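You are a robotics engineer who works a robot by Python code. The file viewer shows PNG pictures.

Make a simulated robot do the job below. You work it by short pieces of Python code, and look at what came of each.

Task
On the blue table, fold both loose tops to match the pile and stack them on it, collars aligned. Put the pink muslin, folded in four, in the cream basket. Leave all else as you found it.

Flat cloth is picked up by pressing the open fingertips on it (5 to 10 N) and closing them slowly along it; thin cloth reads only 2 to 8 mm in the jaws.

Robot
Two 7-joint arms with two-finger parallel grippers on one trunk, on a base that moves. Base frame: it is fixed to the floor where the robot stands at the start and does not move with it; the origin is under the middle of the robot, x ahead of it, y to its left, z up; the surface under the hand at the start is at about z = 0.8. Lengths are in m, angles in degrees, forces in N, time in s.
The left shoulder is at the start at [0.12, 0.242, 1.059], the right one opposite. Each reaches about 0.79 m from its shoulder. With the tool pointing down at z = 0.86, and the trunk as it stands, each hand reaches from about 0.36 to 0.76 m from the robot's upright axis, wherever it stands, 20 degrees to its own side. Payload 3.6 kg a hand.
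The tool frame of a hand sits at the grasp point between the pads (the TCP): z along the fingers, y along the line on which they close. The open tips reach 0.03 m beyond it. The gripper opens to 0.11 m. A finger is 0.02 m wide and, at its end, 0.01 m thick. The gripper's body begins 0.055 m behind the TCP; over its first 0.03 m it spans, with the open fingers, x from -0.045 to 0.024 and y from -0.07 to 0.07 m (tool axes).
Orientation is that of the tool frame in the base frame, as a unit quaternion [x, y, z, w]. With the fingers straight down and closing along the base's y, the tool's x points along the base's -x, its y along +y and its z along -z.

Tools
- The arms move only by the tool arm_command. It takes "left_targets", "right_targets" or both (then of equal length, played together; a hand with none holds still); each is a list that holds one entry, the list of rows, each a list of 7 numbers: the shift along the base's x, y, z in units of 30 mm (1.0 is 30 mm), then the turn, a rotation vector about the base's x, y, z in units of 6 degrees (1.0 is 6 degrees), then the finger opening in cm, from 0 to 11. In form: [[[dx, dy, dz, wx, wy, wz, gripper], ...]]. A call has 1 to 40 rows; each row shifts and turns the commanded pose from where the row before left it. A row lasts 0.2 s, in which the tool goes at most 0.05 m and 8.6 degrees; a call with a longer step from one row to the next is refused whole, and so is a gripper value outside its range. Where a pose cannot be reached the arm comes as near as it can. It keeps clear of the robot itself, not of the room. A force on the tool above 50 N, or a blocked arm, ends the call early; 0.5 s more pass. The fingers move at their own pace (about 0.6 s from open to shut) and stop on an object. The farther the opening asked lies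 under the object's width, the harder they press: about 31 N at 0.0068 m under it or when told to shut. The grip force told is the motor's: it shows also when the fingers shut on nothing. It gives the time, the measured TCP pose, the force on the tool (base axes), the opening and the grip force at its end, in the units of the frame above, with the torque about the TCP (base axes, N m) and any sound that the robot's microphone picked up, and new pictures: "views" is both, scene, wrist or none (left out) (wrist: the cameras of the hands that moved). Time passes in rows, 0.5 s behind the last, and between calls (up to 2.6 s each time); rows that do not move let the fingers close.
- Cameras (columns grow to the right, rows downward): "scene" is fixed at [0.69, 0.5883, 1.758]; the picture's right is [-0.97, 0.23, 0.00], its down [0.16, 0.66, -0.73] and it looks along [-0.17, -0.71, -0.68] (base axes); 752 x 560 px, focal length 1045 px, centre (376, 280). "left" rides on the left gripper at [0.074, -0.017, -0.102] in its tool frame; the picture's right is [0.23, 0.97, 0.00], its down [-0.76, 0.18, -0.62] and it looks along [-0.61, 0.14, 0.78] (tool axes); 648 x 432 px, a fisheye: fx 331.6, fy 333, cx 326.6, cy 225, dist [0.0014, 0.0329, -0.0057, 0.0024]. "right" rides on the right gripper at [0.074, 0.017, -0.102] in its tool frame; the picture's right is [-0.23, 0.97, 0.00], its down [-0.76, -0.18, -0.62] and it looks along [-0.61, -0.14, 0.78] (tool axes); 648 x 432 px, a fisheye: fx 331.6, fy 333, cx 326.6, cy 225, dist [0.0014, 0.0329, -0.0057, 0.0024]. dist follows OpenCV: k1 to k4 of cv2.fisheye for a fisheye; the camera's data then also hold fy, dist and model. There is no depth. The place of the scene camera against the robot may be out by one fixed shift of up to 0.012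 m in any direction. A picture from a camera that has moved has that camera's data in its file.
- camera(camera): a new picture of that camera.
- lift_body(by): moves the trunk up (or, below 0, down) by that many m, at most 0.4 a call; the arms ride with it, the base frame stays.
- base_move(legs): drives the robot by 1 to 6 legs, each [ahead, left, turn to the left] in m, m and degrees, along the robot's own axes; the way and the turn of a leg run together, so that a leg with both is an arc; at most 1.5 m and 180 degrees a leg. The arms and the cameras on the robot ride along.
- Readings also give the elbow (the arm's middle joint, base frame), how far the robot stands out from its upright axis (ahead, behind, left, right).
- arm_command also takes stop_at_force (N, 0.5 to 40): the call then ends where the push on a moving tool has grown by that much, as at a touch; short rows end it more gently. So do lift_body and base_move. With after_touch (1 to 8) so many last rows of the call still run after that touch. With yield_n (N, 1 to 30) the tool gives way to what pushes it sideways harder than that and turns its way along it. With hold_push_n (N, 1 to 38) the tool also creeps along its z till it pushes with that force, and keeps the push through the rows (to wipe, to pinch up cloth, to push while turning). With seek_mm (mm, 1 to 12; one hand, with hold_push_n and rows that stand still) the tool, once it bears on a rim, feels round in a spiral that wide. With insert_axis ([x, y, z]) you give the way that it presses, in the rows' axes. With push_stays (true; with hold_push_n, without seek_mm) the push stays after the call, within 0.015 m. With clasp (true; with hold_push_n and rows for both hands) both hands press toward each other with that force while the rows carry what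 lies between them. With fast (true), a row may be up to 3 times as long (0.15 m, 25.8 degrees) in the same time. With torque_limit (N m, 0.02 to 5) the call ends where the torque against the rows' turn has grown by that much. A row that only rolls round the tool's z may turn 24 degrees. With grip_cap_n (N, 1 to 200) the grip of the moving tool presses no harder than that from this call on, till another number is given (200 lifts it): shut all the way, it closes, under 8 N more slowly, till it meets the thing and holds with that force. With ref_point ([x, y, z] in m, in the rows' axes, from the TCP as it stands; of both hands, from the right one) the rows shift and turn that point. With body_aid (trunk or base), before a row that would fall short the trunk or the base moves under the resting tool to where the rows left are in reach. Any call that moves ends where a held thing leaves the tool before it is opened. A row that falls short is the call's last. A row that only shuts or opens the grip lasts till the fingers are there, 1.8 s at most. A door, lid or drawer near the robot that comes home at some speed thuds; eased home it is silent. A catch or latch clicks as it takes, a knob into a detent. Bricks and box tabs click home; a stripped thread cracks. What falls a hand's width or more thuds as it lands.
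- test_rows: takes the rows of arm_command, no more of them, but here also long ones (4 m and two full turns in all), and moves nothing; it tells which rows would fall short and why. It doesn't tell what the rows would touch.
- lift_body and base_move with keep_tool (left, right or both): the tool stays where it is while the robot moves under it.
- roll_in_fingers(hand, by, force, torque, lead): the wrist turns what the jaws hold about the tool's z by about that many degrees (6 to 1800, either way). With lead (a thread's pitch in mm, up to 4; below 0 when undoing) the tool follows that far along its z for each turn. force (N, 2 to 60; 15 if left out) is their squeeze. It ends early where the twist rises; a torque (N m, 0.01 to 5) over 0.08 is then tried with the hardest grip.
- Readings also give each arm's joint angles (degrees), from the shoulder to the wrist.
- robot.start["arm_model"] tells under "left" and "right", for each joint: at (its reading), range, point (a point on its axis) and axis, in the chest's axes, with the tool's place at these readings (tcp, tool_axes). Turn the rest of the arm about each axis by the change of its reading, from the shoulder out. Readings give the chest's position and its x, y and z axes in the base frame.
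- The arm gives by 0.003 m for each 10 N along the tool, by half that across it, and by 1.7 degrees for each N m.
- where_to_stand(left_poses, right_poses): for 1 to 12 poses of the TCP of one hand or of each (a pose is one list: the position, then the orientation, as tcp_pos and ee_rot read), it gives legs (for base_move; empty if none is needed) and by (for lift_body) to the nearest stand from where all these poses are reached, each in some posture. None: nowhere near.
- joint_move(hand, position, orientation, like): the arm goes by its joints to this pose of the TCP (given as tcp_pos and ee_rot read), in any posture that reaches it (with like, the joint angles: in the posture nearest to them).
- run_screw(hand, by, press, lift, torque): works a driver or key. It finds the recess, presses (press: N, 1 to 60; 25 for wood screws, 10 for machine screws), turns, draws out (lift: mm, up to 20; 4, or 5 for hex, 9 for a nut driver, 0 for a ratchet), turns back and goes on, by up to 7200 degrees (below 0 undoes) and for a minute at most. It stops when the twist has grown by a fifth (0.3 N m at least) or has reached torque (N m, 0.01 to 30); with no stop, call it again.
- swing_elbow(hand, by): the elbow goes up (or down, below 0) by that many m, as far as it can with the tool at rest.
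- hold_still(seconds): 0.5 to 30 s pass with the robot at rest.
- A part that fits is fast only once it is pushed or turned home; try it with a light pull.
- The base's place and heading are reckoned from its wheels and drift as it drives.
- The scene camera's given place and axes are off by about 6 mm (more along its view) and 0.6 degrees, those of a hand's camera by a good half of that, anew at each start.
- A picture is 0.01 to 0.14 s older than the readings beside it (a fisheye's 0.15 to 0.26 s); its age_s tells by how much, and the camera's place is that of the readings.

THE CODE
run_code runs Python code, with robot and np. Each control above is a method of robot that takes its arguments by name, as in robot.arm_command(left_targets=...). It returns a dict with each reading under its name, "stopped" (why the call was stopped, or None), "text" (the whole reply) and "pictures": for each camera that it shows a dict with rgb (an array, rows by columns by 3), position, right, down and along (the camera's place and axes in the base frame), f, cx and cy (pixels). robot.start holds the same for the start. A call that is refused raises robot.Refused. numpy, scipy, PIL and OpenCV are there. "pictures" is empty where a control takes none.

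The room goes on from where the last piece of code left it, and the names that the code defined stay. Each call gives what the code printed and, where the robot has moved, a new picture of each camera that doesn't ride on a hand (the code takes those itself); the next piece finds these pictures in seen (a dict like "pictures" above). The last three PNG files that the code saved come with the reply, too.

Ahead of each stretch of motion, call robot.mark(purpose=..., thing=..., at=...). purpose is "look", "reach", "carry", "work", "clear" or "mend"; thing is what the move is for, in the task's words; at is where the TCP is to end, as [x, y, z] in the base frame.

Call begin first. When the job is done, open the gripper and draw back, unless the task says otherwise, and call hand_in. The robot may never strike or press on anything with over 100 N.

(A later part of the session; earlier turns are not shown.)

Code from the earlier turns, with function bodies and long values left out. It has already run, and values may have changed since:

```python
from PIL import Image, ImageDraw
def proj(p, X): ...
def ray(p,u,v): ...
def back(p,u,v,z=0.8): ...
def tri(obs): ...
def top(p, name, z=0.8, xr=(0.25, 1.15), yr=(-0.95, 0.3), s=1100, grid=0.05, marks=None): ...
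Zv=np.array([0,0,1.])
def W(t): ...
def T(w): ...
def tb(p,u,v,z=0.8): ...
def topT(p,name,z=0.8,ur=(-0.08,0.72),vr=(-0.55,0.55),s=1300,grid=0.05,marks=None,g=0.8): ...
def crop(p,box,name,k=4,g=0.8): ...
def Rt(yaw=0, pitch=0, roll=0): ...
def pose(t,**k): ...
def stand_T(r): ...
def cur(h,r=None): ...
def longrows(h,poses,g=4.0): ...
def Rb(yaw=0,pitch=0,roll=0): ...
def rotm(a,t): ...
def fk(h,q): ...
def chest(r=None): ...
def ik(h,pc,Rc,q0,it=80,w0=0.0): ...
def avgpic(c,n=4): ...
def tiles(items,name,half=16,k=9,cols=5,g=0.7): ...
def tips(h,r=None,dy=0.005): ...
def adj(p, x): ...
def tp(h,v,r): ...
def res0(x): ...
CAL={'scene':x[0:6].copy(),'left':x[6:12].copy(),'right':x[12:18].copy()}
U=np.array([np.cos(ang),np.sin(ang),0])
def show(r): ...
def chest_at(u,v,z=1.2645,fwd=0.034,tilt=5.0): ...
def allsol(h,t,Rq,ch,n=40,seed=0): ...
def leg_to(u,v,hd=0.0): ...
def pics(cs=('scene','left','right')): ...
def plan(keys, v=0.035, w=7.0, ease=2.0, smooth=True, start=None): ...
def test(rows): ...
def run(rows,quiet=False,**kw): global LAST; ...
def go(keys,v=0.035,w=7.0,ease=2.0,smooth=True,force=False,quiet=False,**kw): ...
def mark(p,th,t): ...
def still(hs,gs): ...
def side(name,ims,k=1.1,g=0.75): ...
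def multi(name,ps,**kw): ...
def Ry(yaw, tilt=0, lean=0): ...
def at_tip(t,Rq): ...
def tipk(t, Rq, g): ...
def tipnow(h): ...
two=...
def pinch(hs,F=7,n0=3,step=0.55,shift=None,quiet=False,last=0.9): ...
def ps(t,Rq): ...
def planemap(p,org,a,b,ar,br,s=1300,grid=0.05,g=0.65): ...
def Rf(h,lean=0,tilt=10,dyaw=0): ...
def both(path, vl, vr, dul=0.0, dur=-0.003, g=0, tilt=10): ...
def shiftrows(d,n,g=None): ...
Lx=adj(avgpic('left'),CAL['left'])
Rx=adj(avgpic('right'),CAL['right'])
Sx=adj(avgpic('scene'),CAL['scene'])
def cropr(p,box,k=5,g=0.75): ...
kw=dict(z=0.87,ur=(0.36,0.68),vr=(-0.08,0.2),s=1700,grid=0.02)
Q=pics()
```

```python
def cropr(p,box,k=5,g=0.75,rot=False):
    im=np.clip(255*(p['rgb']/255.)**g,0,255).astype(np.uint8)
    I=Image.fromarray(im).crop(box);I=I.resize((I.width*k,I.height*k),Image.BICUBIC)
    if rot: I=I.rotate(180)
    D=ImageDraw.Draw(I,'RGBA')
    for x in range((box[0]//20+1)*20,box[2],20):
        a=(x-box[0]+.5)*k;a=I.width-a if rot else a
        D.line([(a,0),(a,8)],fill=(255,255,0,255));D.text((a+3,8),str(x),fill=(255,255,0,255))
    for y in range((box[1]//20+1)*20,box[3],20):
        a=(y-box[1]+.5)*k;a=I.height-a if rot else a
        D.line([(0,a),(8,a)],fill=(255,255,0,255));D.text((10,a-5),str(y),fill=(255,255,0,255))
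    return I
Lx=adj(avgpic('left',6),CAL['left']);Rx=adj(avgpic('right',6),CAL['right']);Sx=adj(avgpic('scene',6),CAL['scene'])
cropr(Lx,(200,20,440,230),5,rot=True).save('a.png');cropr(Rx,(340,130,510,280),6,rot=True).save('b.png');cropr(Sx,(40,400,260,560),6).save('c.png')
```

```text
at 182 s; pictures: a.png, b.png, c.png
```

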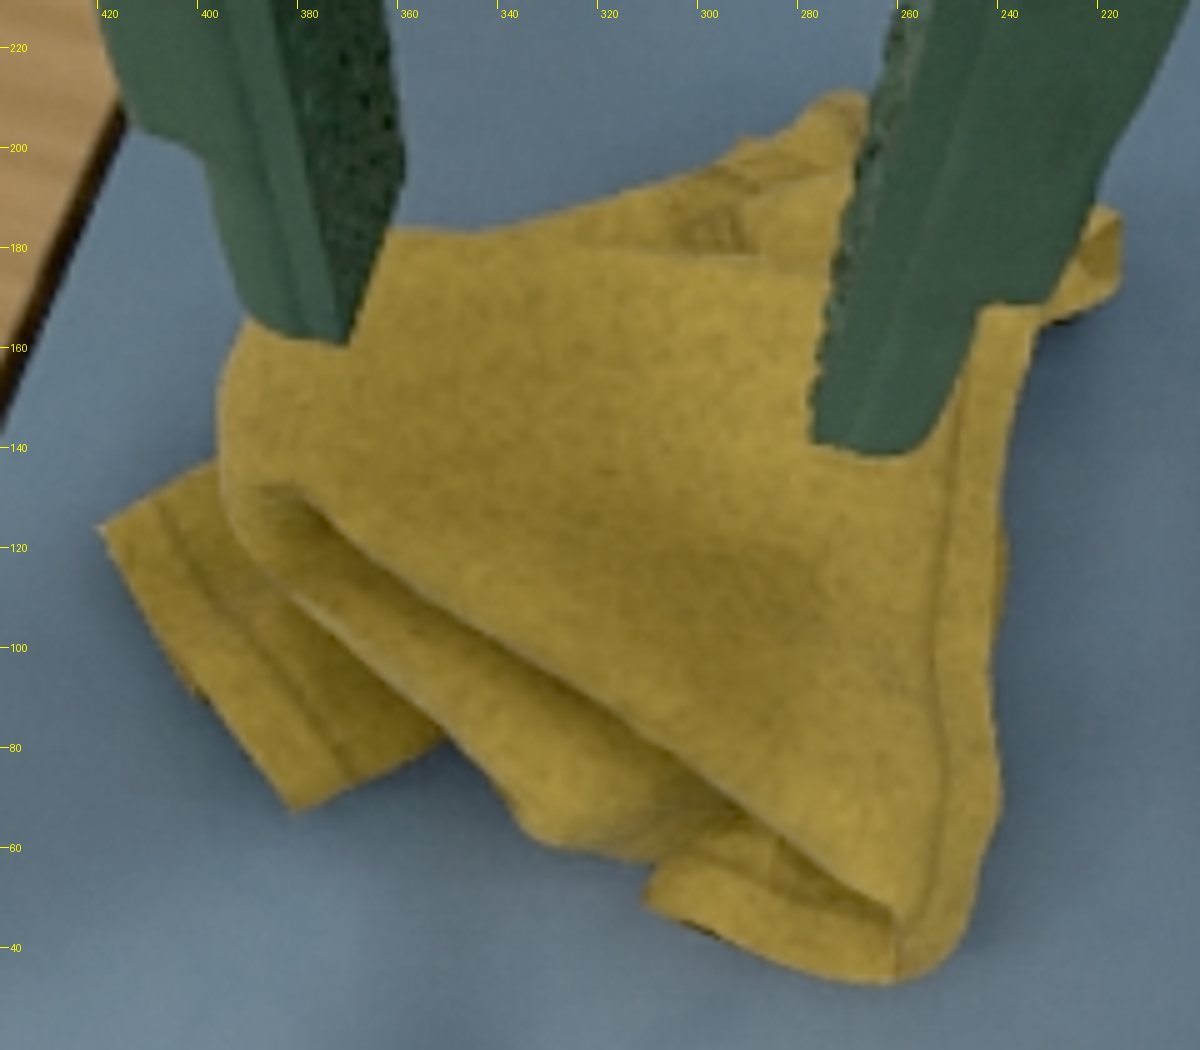

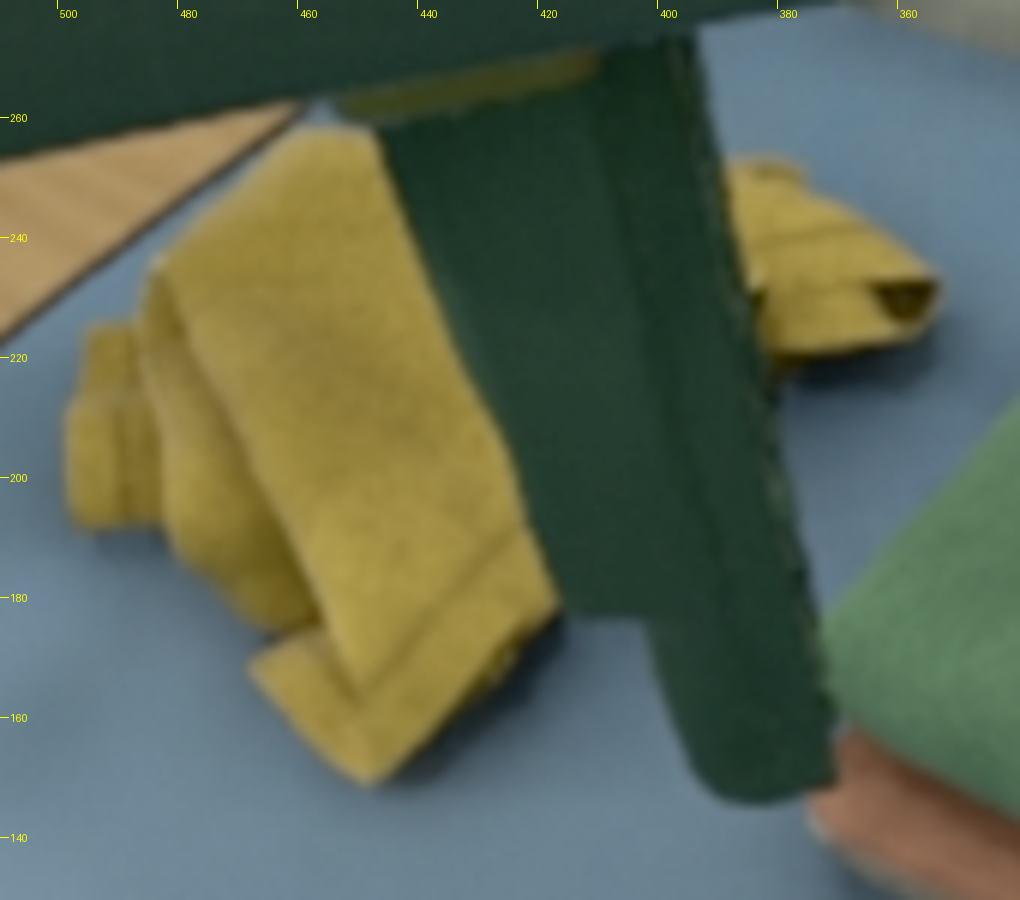

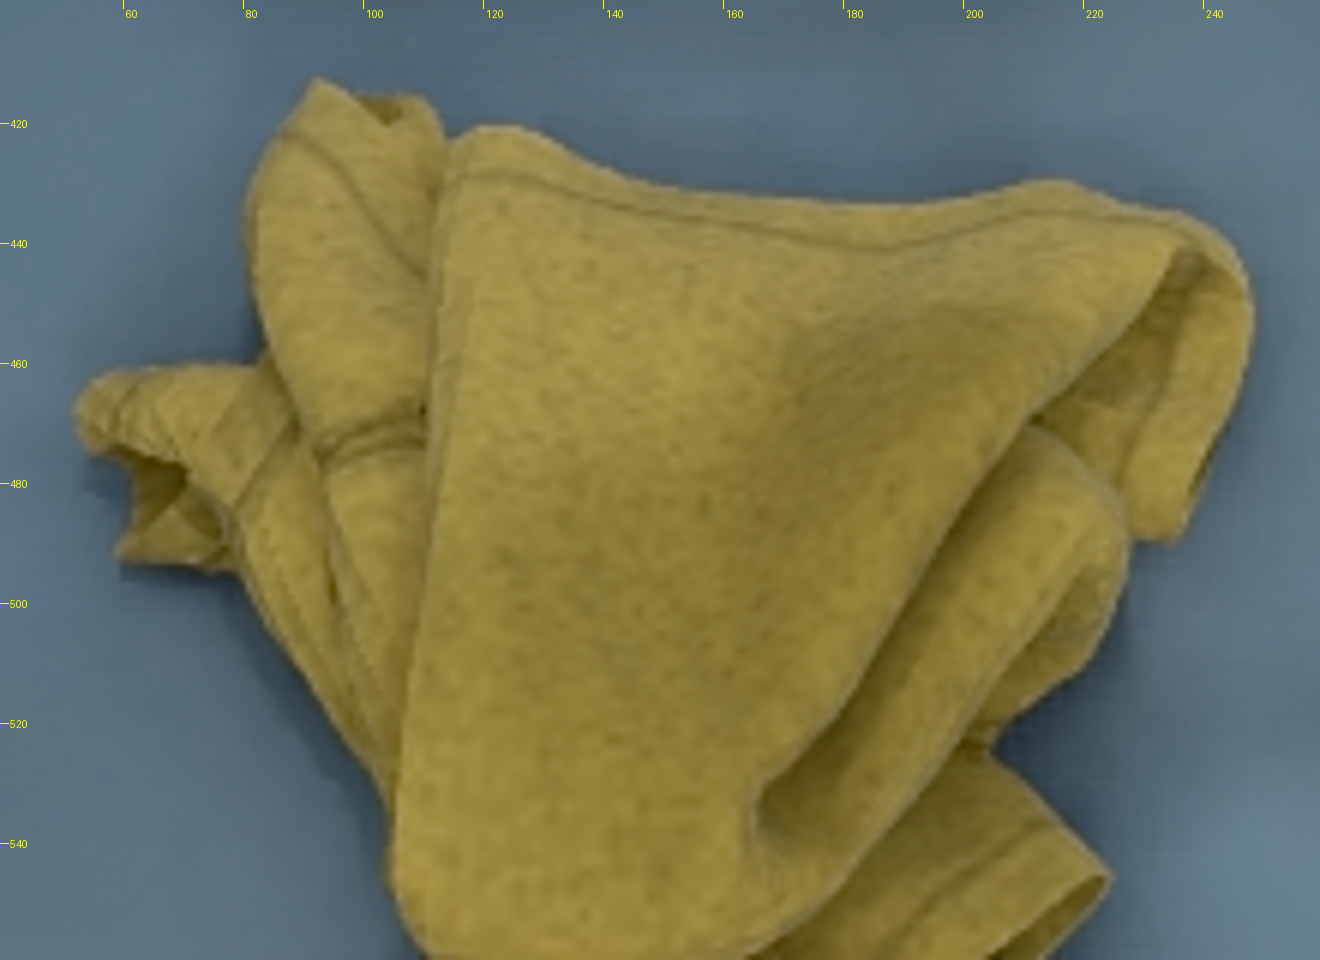

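```python
def triT(obs):
    X,r=tri(obs);return np.round(T(X),4),r
print('A',triT([(Sx,235.5,489.5),(Lx,311,49),(Rx,468,168)]))
print('sleeve corner',triT([(Sx,224.5,545.5),(Lx,380.5,66.5),(Rx,496,192)]))
print('bend',triT([(Sx,236,440.5),(Lx,260,47),(Rx,449,162)]))
for p in [(311,49),(280,37),(306,60),(262,33)]: print(p,tb(Lx,*p,0.803))
mark('reach','yellow top',[0.398,0.285,0.83])
go({'left':[tipk([0.398,0.29,0.875],Ry(-16),3.0)]},v=0.035)
Q=pics();side('a.png',[Q['left'],Q['right']])
topT(Q['left'],'b.png',z=0.803,ur=(0.33,0.53),vr=(0.18,0.42),s=4200,grid=0.02)
```

```text
A (array([0.3838, 0.2868, 0.8041]), [array([6.5, 5.4]), array([-5.8, -0.1]), array([-1.4,  5.1])])
sleeve corner (array([0.3854, 0.359 , 0.8099]), [array([7.3, 4.7]), array([-5.5,  1. ]), array([-0.9,  4.3])])
bend (array([0.3868, 0.2377, 0.8238]), [array([6.9, 6.9]), array([-7.1, -0.7]), array([-2.3,  6.6])])
(311, 49) [0.3829 0.2925 0.803 ]
(280, 37) [0.3766 0.2596 0.803 ]
(306, 60) [0.3953 0.2899 0.803 ]
(262, 33) [0.3755 0.241  0.803 ]
test 7 rows (x1): every row is in reach
left T [0.3986 0.2905 0.9051] zax [-0. -0. -1.] yax [ 0.27  0.96 -0.  ] w 0.0307 gf 0.0 F [-0.7  0.   0.3] q [72.6, 38.4, -86.0, 81.0, 102.0, -92.7, 55.3] elb [0.18 0.46 1.16]
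right T [0.3374 0.0161 1.0477] zax [ 0.12  0.12 -0.98] yax [-0.71  0.71  0.  ] w 0.0406 gf 0.0 F [ 0.  -0.5  0.7] q [84.1, 22.3, -81.9, 101.9, 109.0, -105.9, 66.8] elb [ 0.23 -0.28  1.21]
base [-0.1207  0.051 ] -0.1 chest [-0.0861  0.051   1.2648] 5.0 out [0.57, 0.28, 0.48, 0.39] t 184.4 stopped None
  > left joints allow a turn about the tool's z of: [230.0, -120.0]
at 184 s; pictures: scene, a.png, b.png
```

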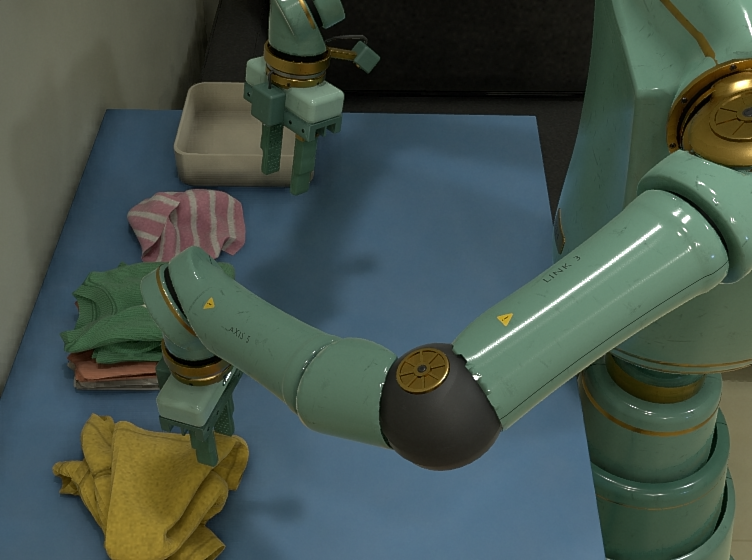

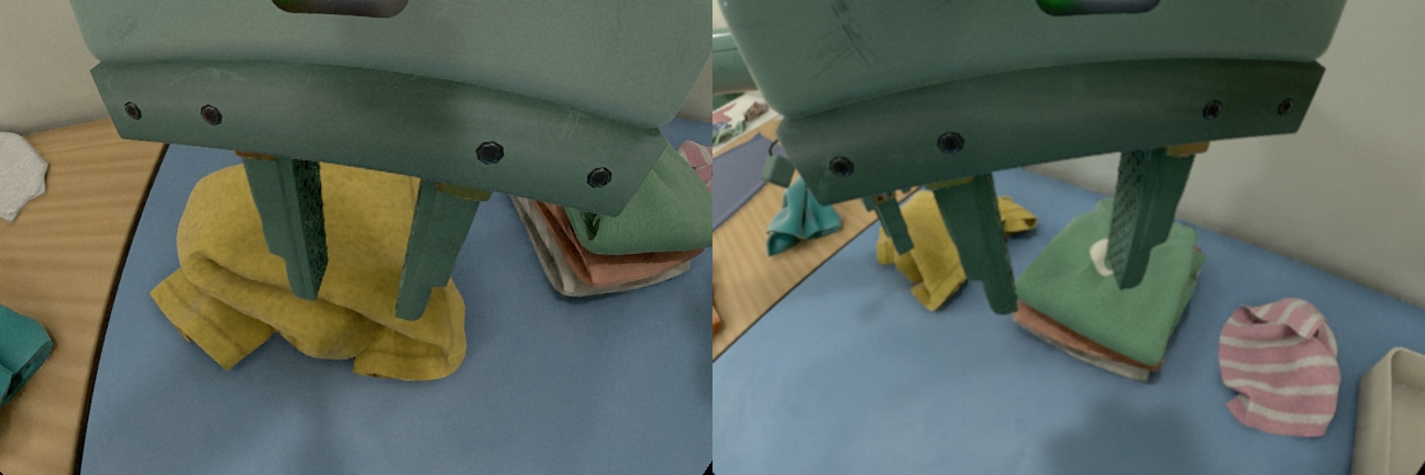

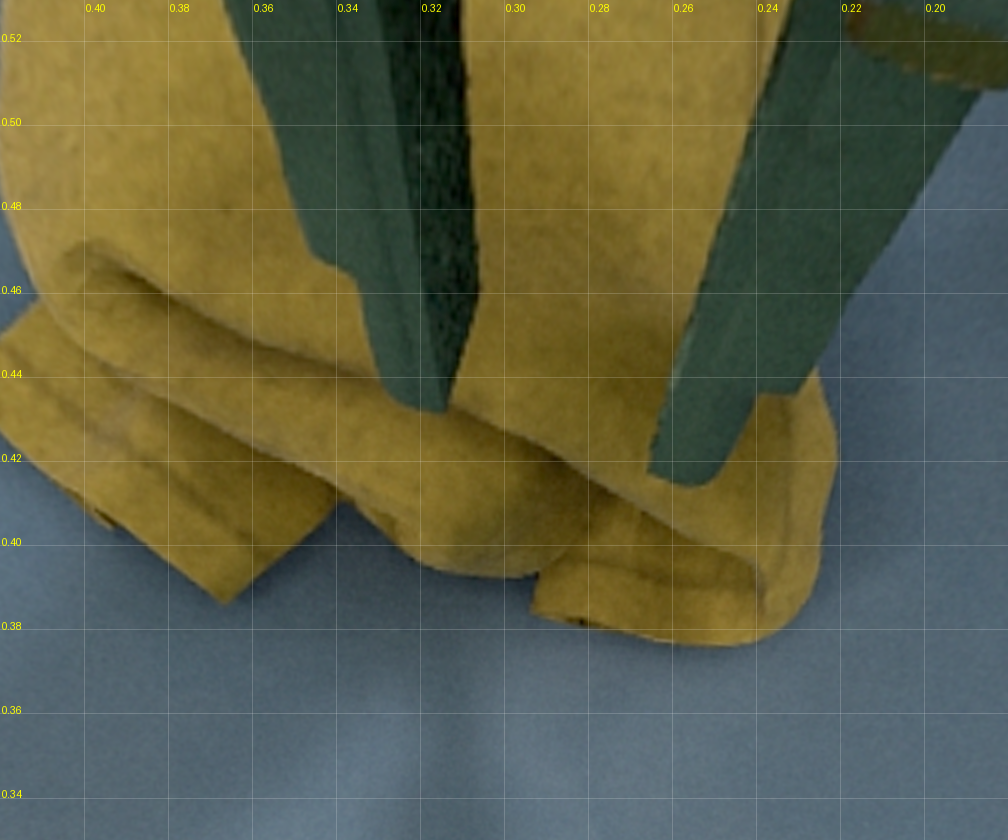

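```python
go({'left':[tipk([0.387,0.283,0.845],Ry(25),2.7),tipk([0.388,0.283,0.808],Ry(25),2.7)]},v=0.018,ease=1,quiet=True)
mark('work','yellow top',[0.388,0.283,0.83])
pinch(['left'],F=7,n0=4)
Q=pics();side('a.png',[Q['left'],Q['right']])
```

```text
test 9 rows (x1): every row is in reach
left T [0.388  0.2814 0.8326] zax [ 0. -0. -1.] yax [-0.42  0.91 -0.01] w 0.0 gf 1.7 F [-0.6 -0.6  7.1] q [67.1, 34.5, -90.0, 74.4, 94.5, -81.2, 91.8] elb [0.18 0.44 1.14]
right T [0.3369 0.0159 1.0479] zax [ 0.12  0.12 -0.98] yax [-0.71  0.71  0.  ] w 0.0406 gf 0.0 F [ 0.1 -0.6  0.8] q [84.1, 22.3, -81.9, 101.9, 109.0, -106.0, 66.8] elb [ 0.23 -0.28  1.21]
base [-0.1207  0.051 ] -0.1 chest [-0.0868  0.0504  1.2645] 5.0 out [0.56, 0.28, 0.46, 0.39] t 194.4 stopped None
  > left joints allow a turn about the tool's z of: [260.0, -80.0]
at 196 s; pictures: scene, a.png
```

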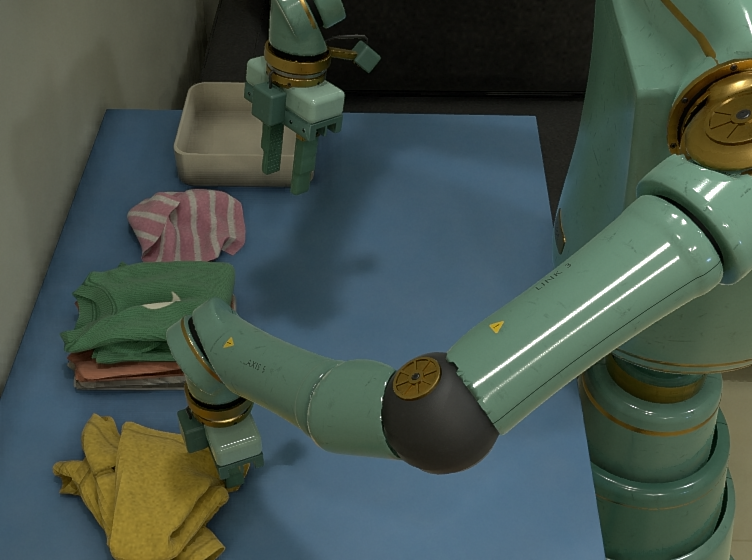

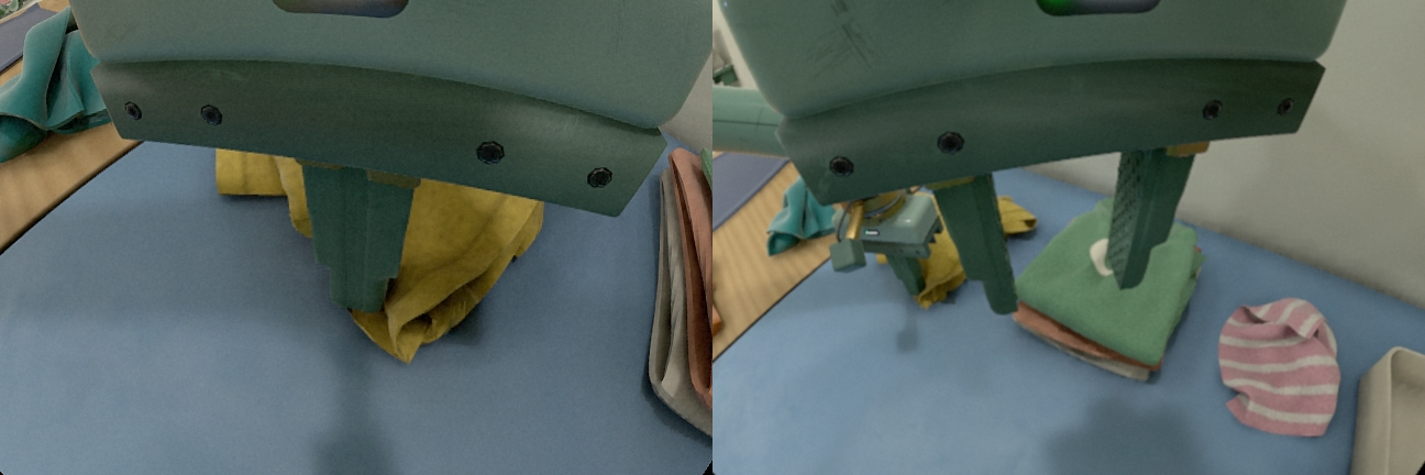

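```python
mark('mend','yellow top',[0.39,0.28,0.90])
go({'left':[tipk([0.388,0.282,0.83],Ry(25),0),tipk([0.385,0.28,0.885],Ry(0),4.0)]},v=0.025,ease=1)
Q=pics();side('a.png',[Q['left'],Q['right']])
topT(Q['left'],'b.png',z=0.803,ur=(0.33,0.53),vr=(0.18,0.42),s=4200,grid=0.02)
cropr(Q['scene'],(40,400,280,560),5).save('c.png')
```

```text
test 6 rows (x1): every row is in reach
left T [0.3851 0.281  0.9124] zax [ 0.  0. -1.] yax [-0.  1.  0.] w 0.0406 gf 0.1 F [-0.5  0.3 -0.1] q [74.2, 39.8, -88.1, 86.2, 102.0, -92.8, 75.8] elb [0.18 0.47 1.17]
right T [0.3374 0.0162 1.0477] zax [ 0.12  0.12 -0.98] yax [-0.71  0.71  0.  ] w 0.0406 gf 0.1 F [ 0.  -0.5  0.6] q [84.1, 22.3, -81.9, 101.9, 109.0, -106.0, 66.8] elb [ 0.23 -0.28  1.21]
base [-0.1207  0.051 ] -0.1 chest [-0.0863  0.051   1.2643] 5.0 out [0.56, 0.28, 0.48, 0.39] t 198.6 stopped None
  > left joints allow a turn about the tool's z of: [250.0, -100.0]
at 199 s; pictures: scene, a.png, b.png, c.png
```

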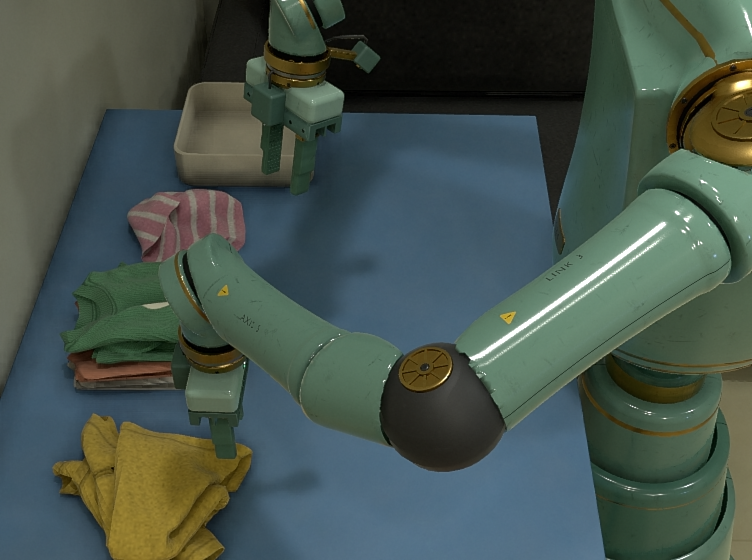

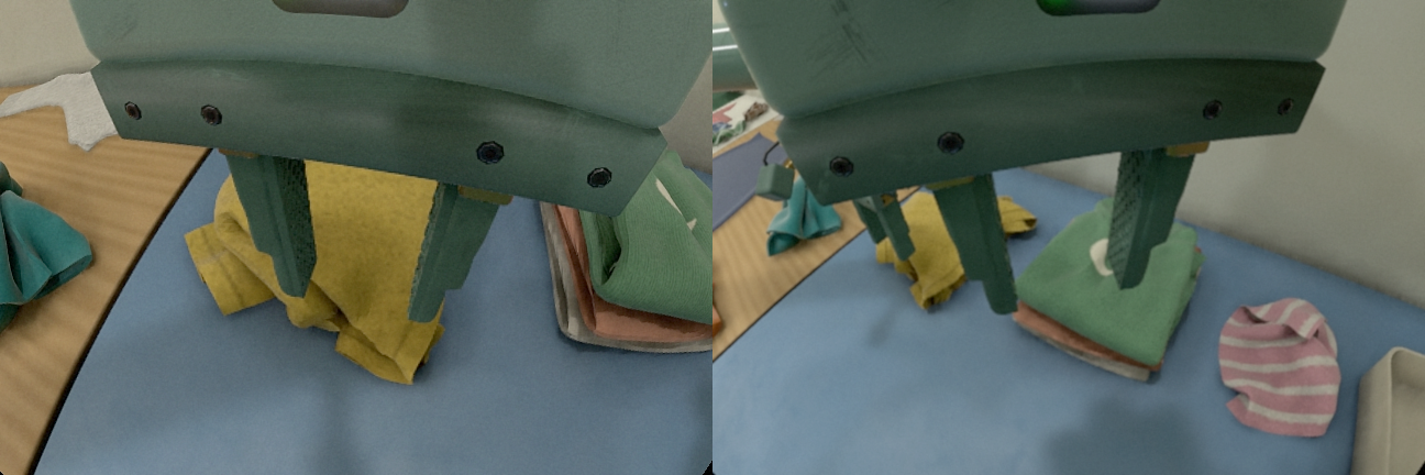

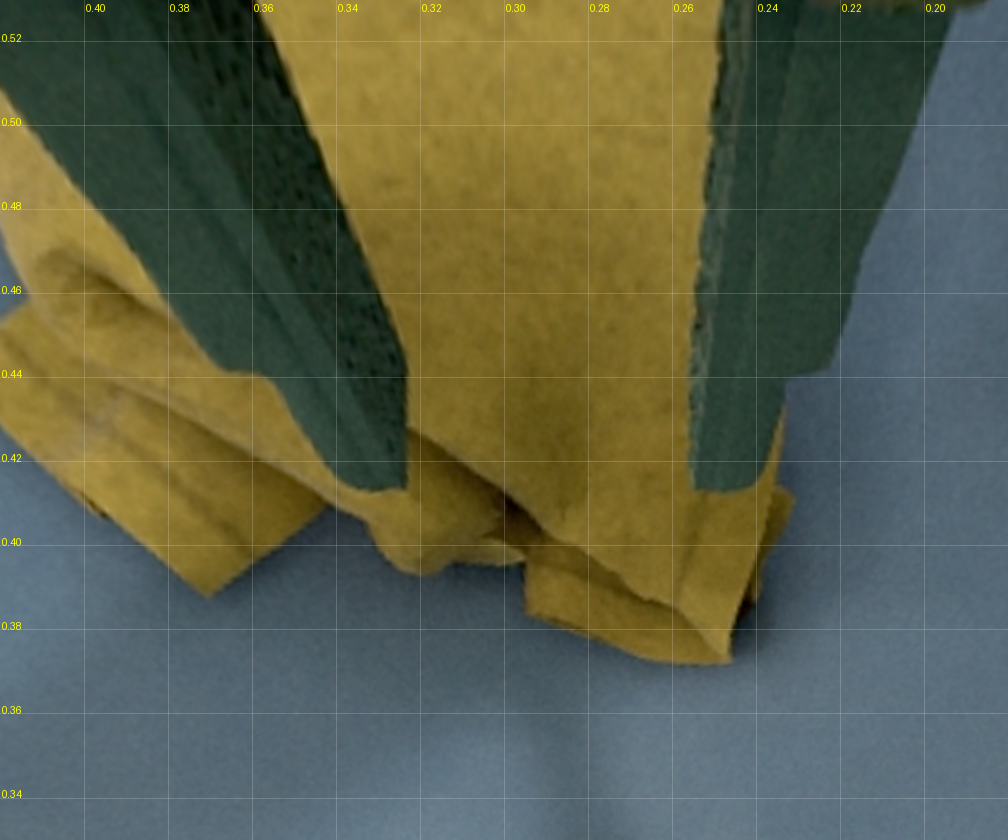

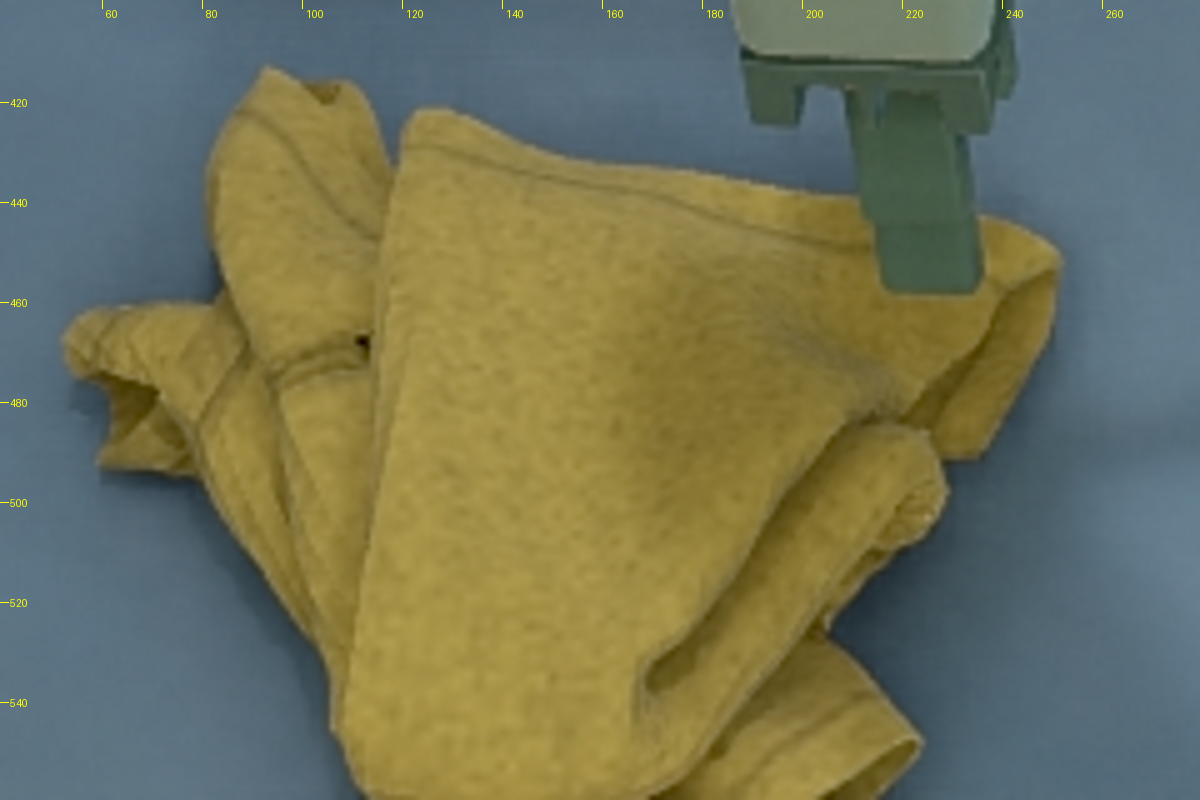

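```python
Rq=Ry(-20,-3,-7)
go({'left':[tipk([0.380,0.2845,0.84],Rq,2.5),tipk([0.3805,0.2845,0.807],Rq,2.5)]},v=0.02,ease=1,quiet=True)
pinch(['left'],F=8,n0=4,shift={'left':[-0.002,-0.005,0]})
Q=pics();side('a.png',[Q['left'],Q['right']])
```

```text
test 6 rows (x1): every row is in reach
left T [0.3806 0.2818 0.8324] zax [-0.09 -0.09 -0.99] yax [ 0.34  0.93 -0.12] w 0.002 gf 14.0 F [-0.2  2.   7.2] q [64.1, 34.4, -84.0, 70.6, 101.8, -85.5, 40.9] elb [0.17 0.44 1.12]
right T [0.3371 0.016  1.0477] zax [ 0.12  0.12 -0.98] yax [-0.71  0.71  0.  ] w 0.0406 gf 0.0 F [ 0.  -0.5  0.8] q [84.1, 22.3, -81.9, 101.9, 109.0, -106.0, 66.8] elb [ 0.23 -0.28  1.21]
base [-0.1206  0.051 ] -0.1 chest [-0.0866  0.0508  1.2644] 5.0 out [0.58, 0.28, 0.46, 0.39] t 202.2 stopped None
  > left joints allow a turn about the tool's z of: [210.0, -130.0]
at 203 s; pictures: scene, a.png
```

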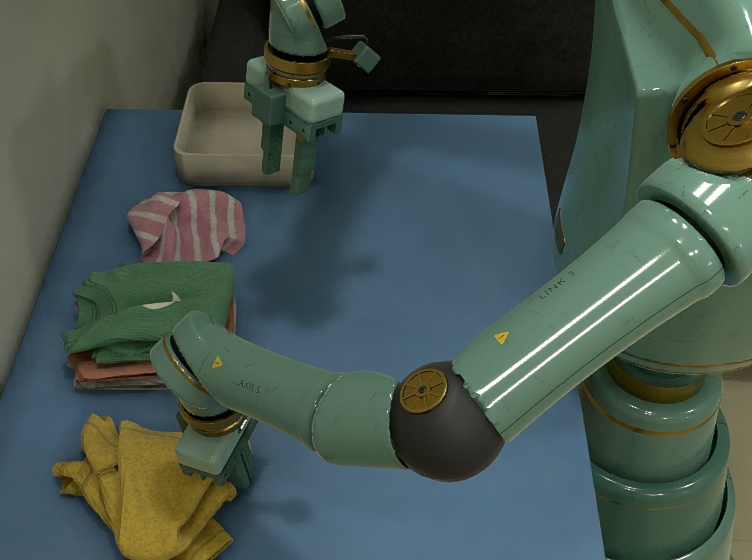

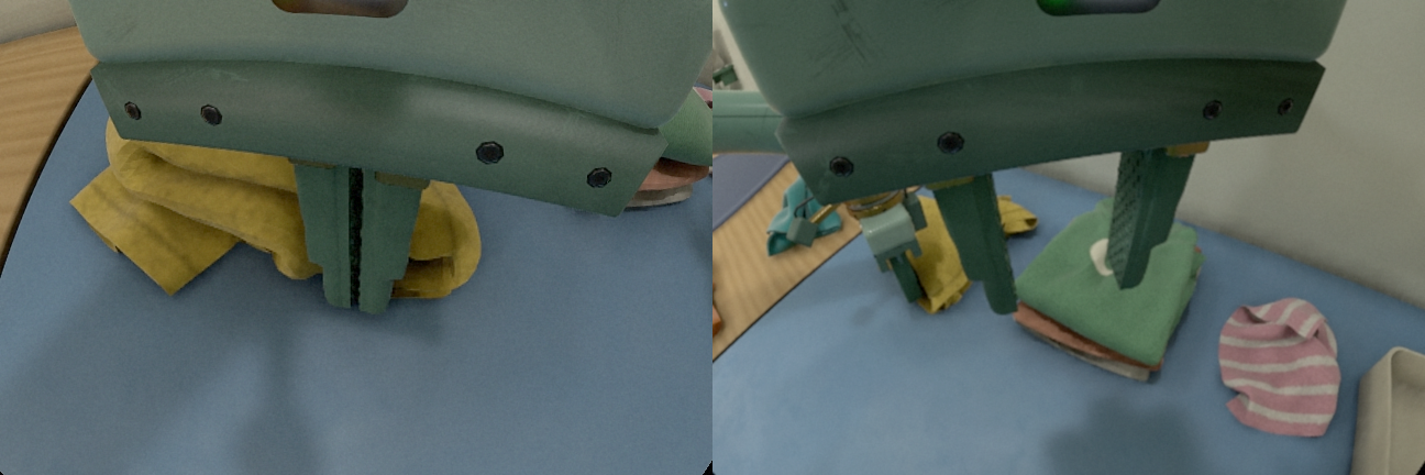

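```python
mark('carry','yellow top',[0.32,0.22,1.31])
kl=[tipk([0.375,0.28,0.86],Ry(-18,3,-4),0),tipk([0.365,0.275,1.0],Ry(-14,18),0),tipk([0.35,0.26,1.17],Ry(-10,38),0),tipk([0.335,0.225,1.30],Ry(-8,55),0)]
kr=[tipk([0.33,0.0,1.025],Ry(50,12),4),tipk([0.32,-0.04,1.04],Ry(62,22),4),tipk([0.31,-0.08,1.07],Ry(72,34),4),tipk([0.30,-0.10,1.10],Ry(80,45),4)]
go({'left':kl,'right':kr},v=0.03,w=6)
Q=pics();side('a.png',[Q['left'],Q['right']])
```

```text
test 19 rows (x1): every row is in reach
left T [0.3102 0.2283 1.3145] zax [ 0.81 -0.11 -0.58] yax [0.14 0.99 0.  ] w 0.002 gf 14.7 F [-0.6  0.3 -0.9] q [112.5, 52.9, -69.6, 136.4, 105.6, -112.2, 110.0] elb [0.13 0.52 1.34]
right T [ 0.296  -0.1211  1.1214] zax [ 0.12  0.7  -0.7 ] yax [-0.99  0.17 -0.  ] w 0.0406 gf 0.0 F [ 0.1 -0.9  2.2] q [60.6, 62.5, -50.3, 121.4, 123.9, -76.4, -8.5] elb [ 0.08 -0.46  1.19]
base [-0.1207  0.051 ] -0.1 chest [-0.0864  0.0508  1.2643] 5.0 out [0.47, 0.28, 0.54, 0.58] t 206.9 stopped None
  > left joints allow a turn about the tool's z of: [300.0, -60.0]
  > right joints allow a turn about the tool's z of: [190.0, -210.0]
at 209 s; pictures: scene, a.png
```

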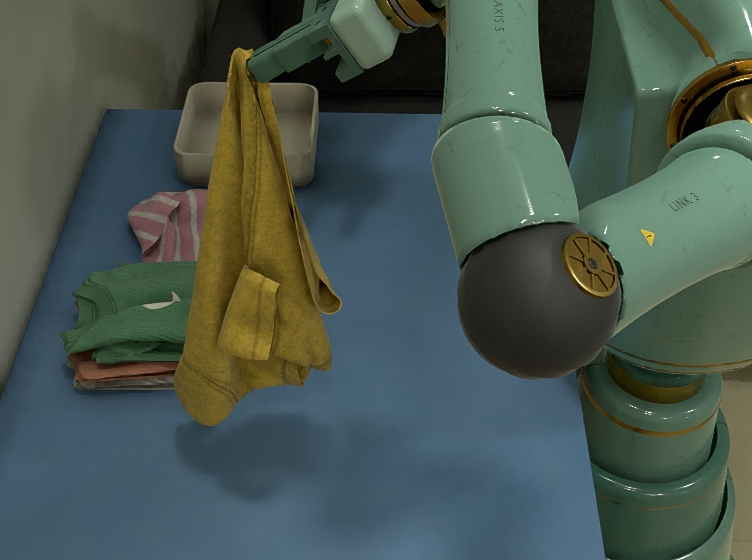

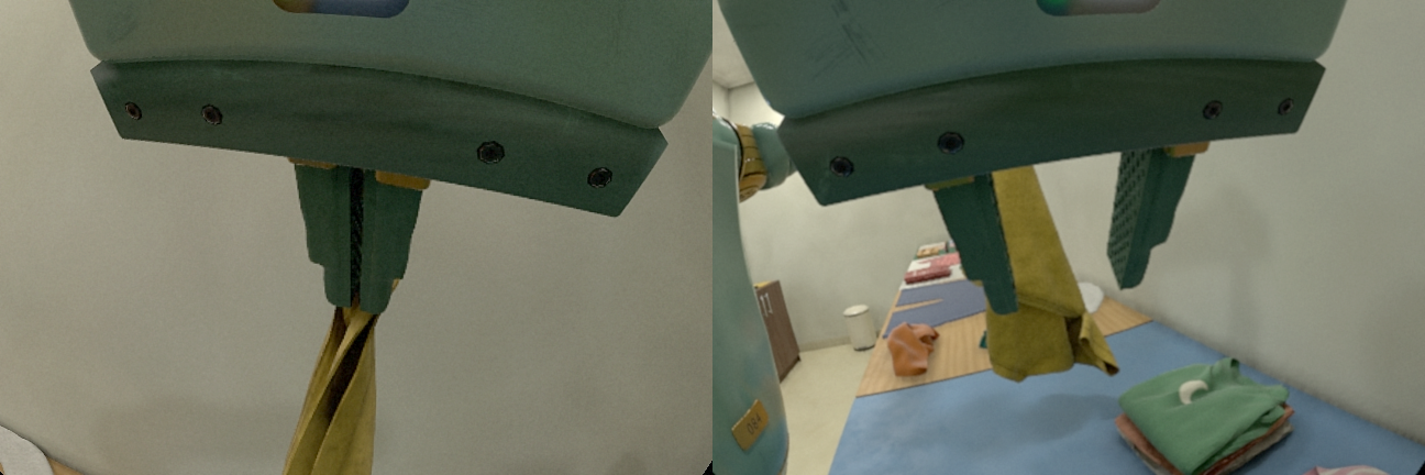

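```python
robot.hold_still(seconds=0.5) if False else None
Lx=adj(avgpic('left',4),CAL['left']);Rx=adj(avgpic('right',6),CAL['right']);Sx=adj(avgpic('scene',6),CAL['scene'])
cropr(Sx,(160,180,360,440),4).save('a.png');cropr(Rx,(260,70,440,290),5,rot=True,g=0.6).save('b.png');cropr(Sx,(200,30,360,330),4).save('c.png')
```

```text
at 210 s; pictures: a.png, b.png, c.png
```

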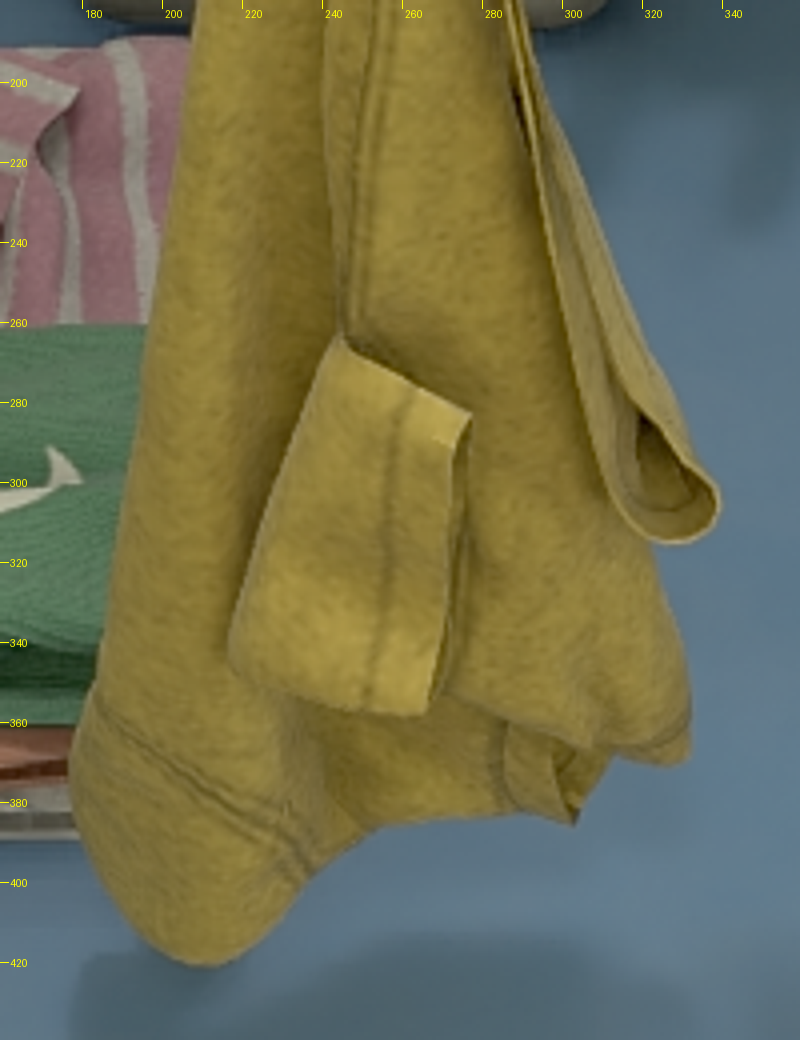

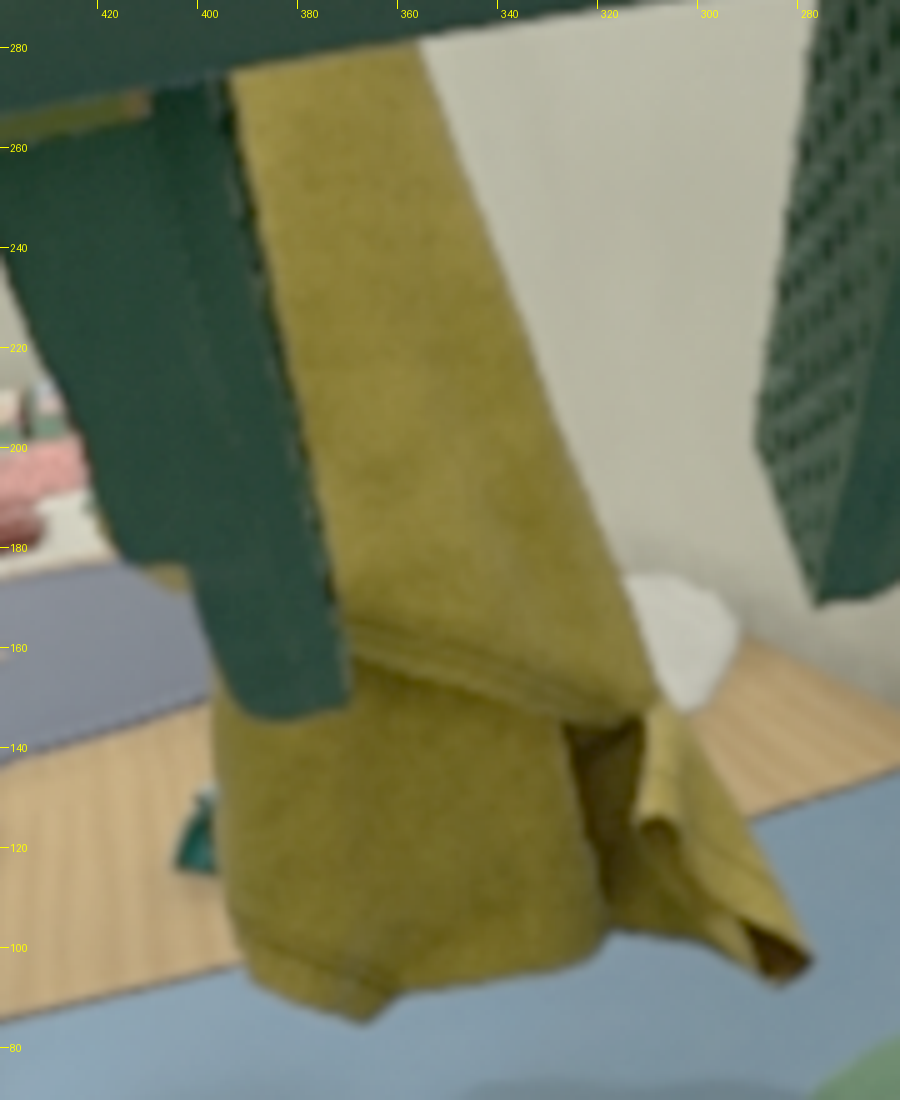

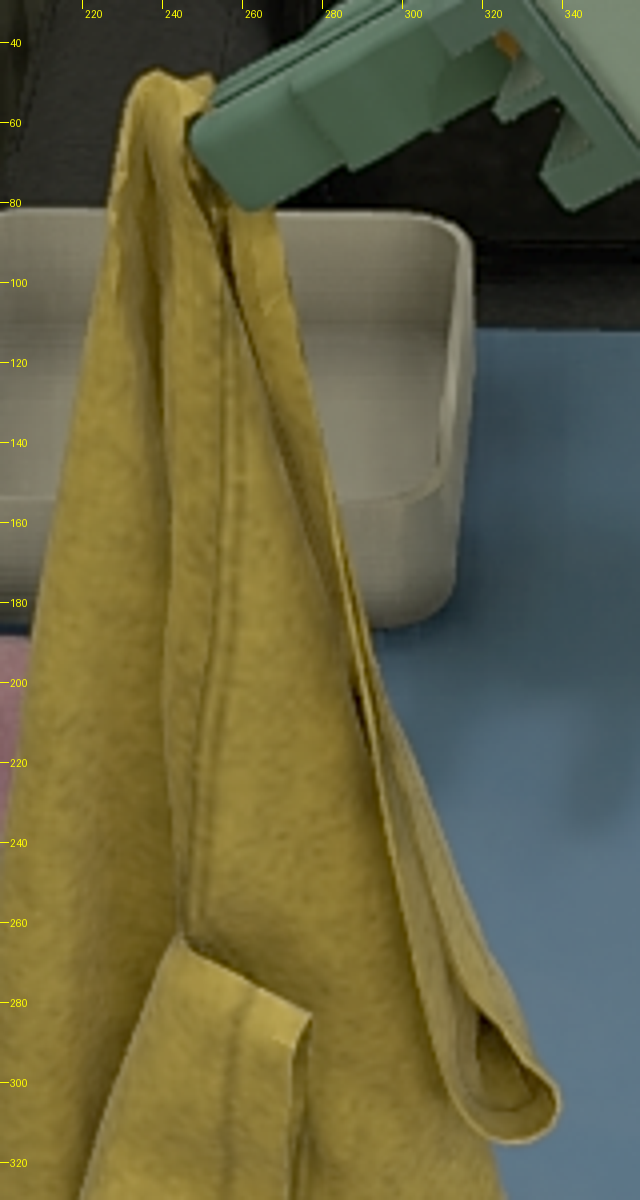

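```python
print('B',triT([(Sx,328,314),(Rx,404,171)]))
print('B2',triT([(Sx,339,304),(Rx,412,177)]))
print('collar tip',triT([(Sx,303,385),(Rx,367,84)]))
print('grip',tipnow('left'),proj(Sx,W(tipnow('left'))))
A=planemap(Sx,W([0,0.2,0]),U,Zv,(0.15,0.5),(0.8,1.35),s=1800)
B=planemap(Rx,W([0,0.2,0]),U,Zv,(0.15,0.5),(0.8,1.35),s=1800)
two('a.png',A,B)
cropr(Sx,(270,270,350,400),8).save('b.png')
```

```text
B (array([0.2845, 0.2294, 1.0292]), [array([2.3, 0.3]), array([-1.4,  0.5])])
B2 (array([0.2743, 0.2267, 1.0408]), [array([1.6, 0.1]), array([-1.1,  0.3])])
collar tip (array([0.3123, 0.2046, 0.892 ]), [array([6.6, 0.9]), array([-4.4,  1.7])])
grip [0.3345 0.2249 1.2972] [259.3182  75.9415]
at 210 s; pictures: a.png, b.png
```

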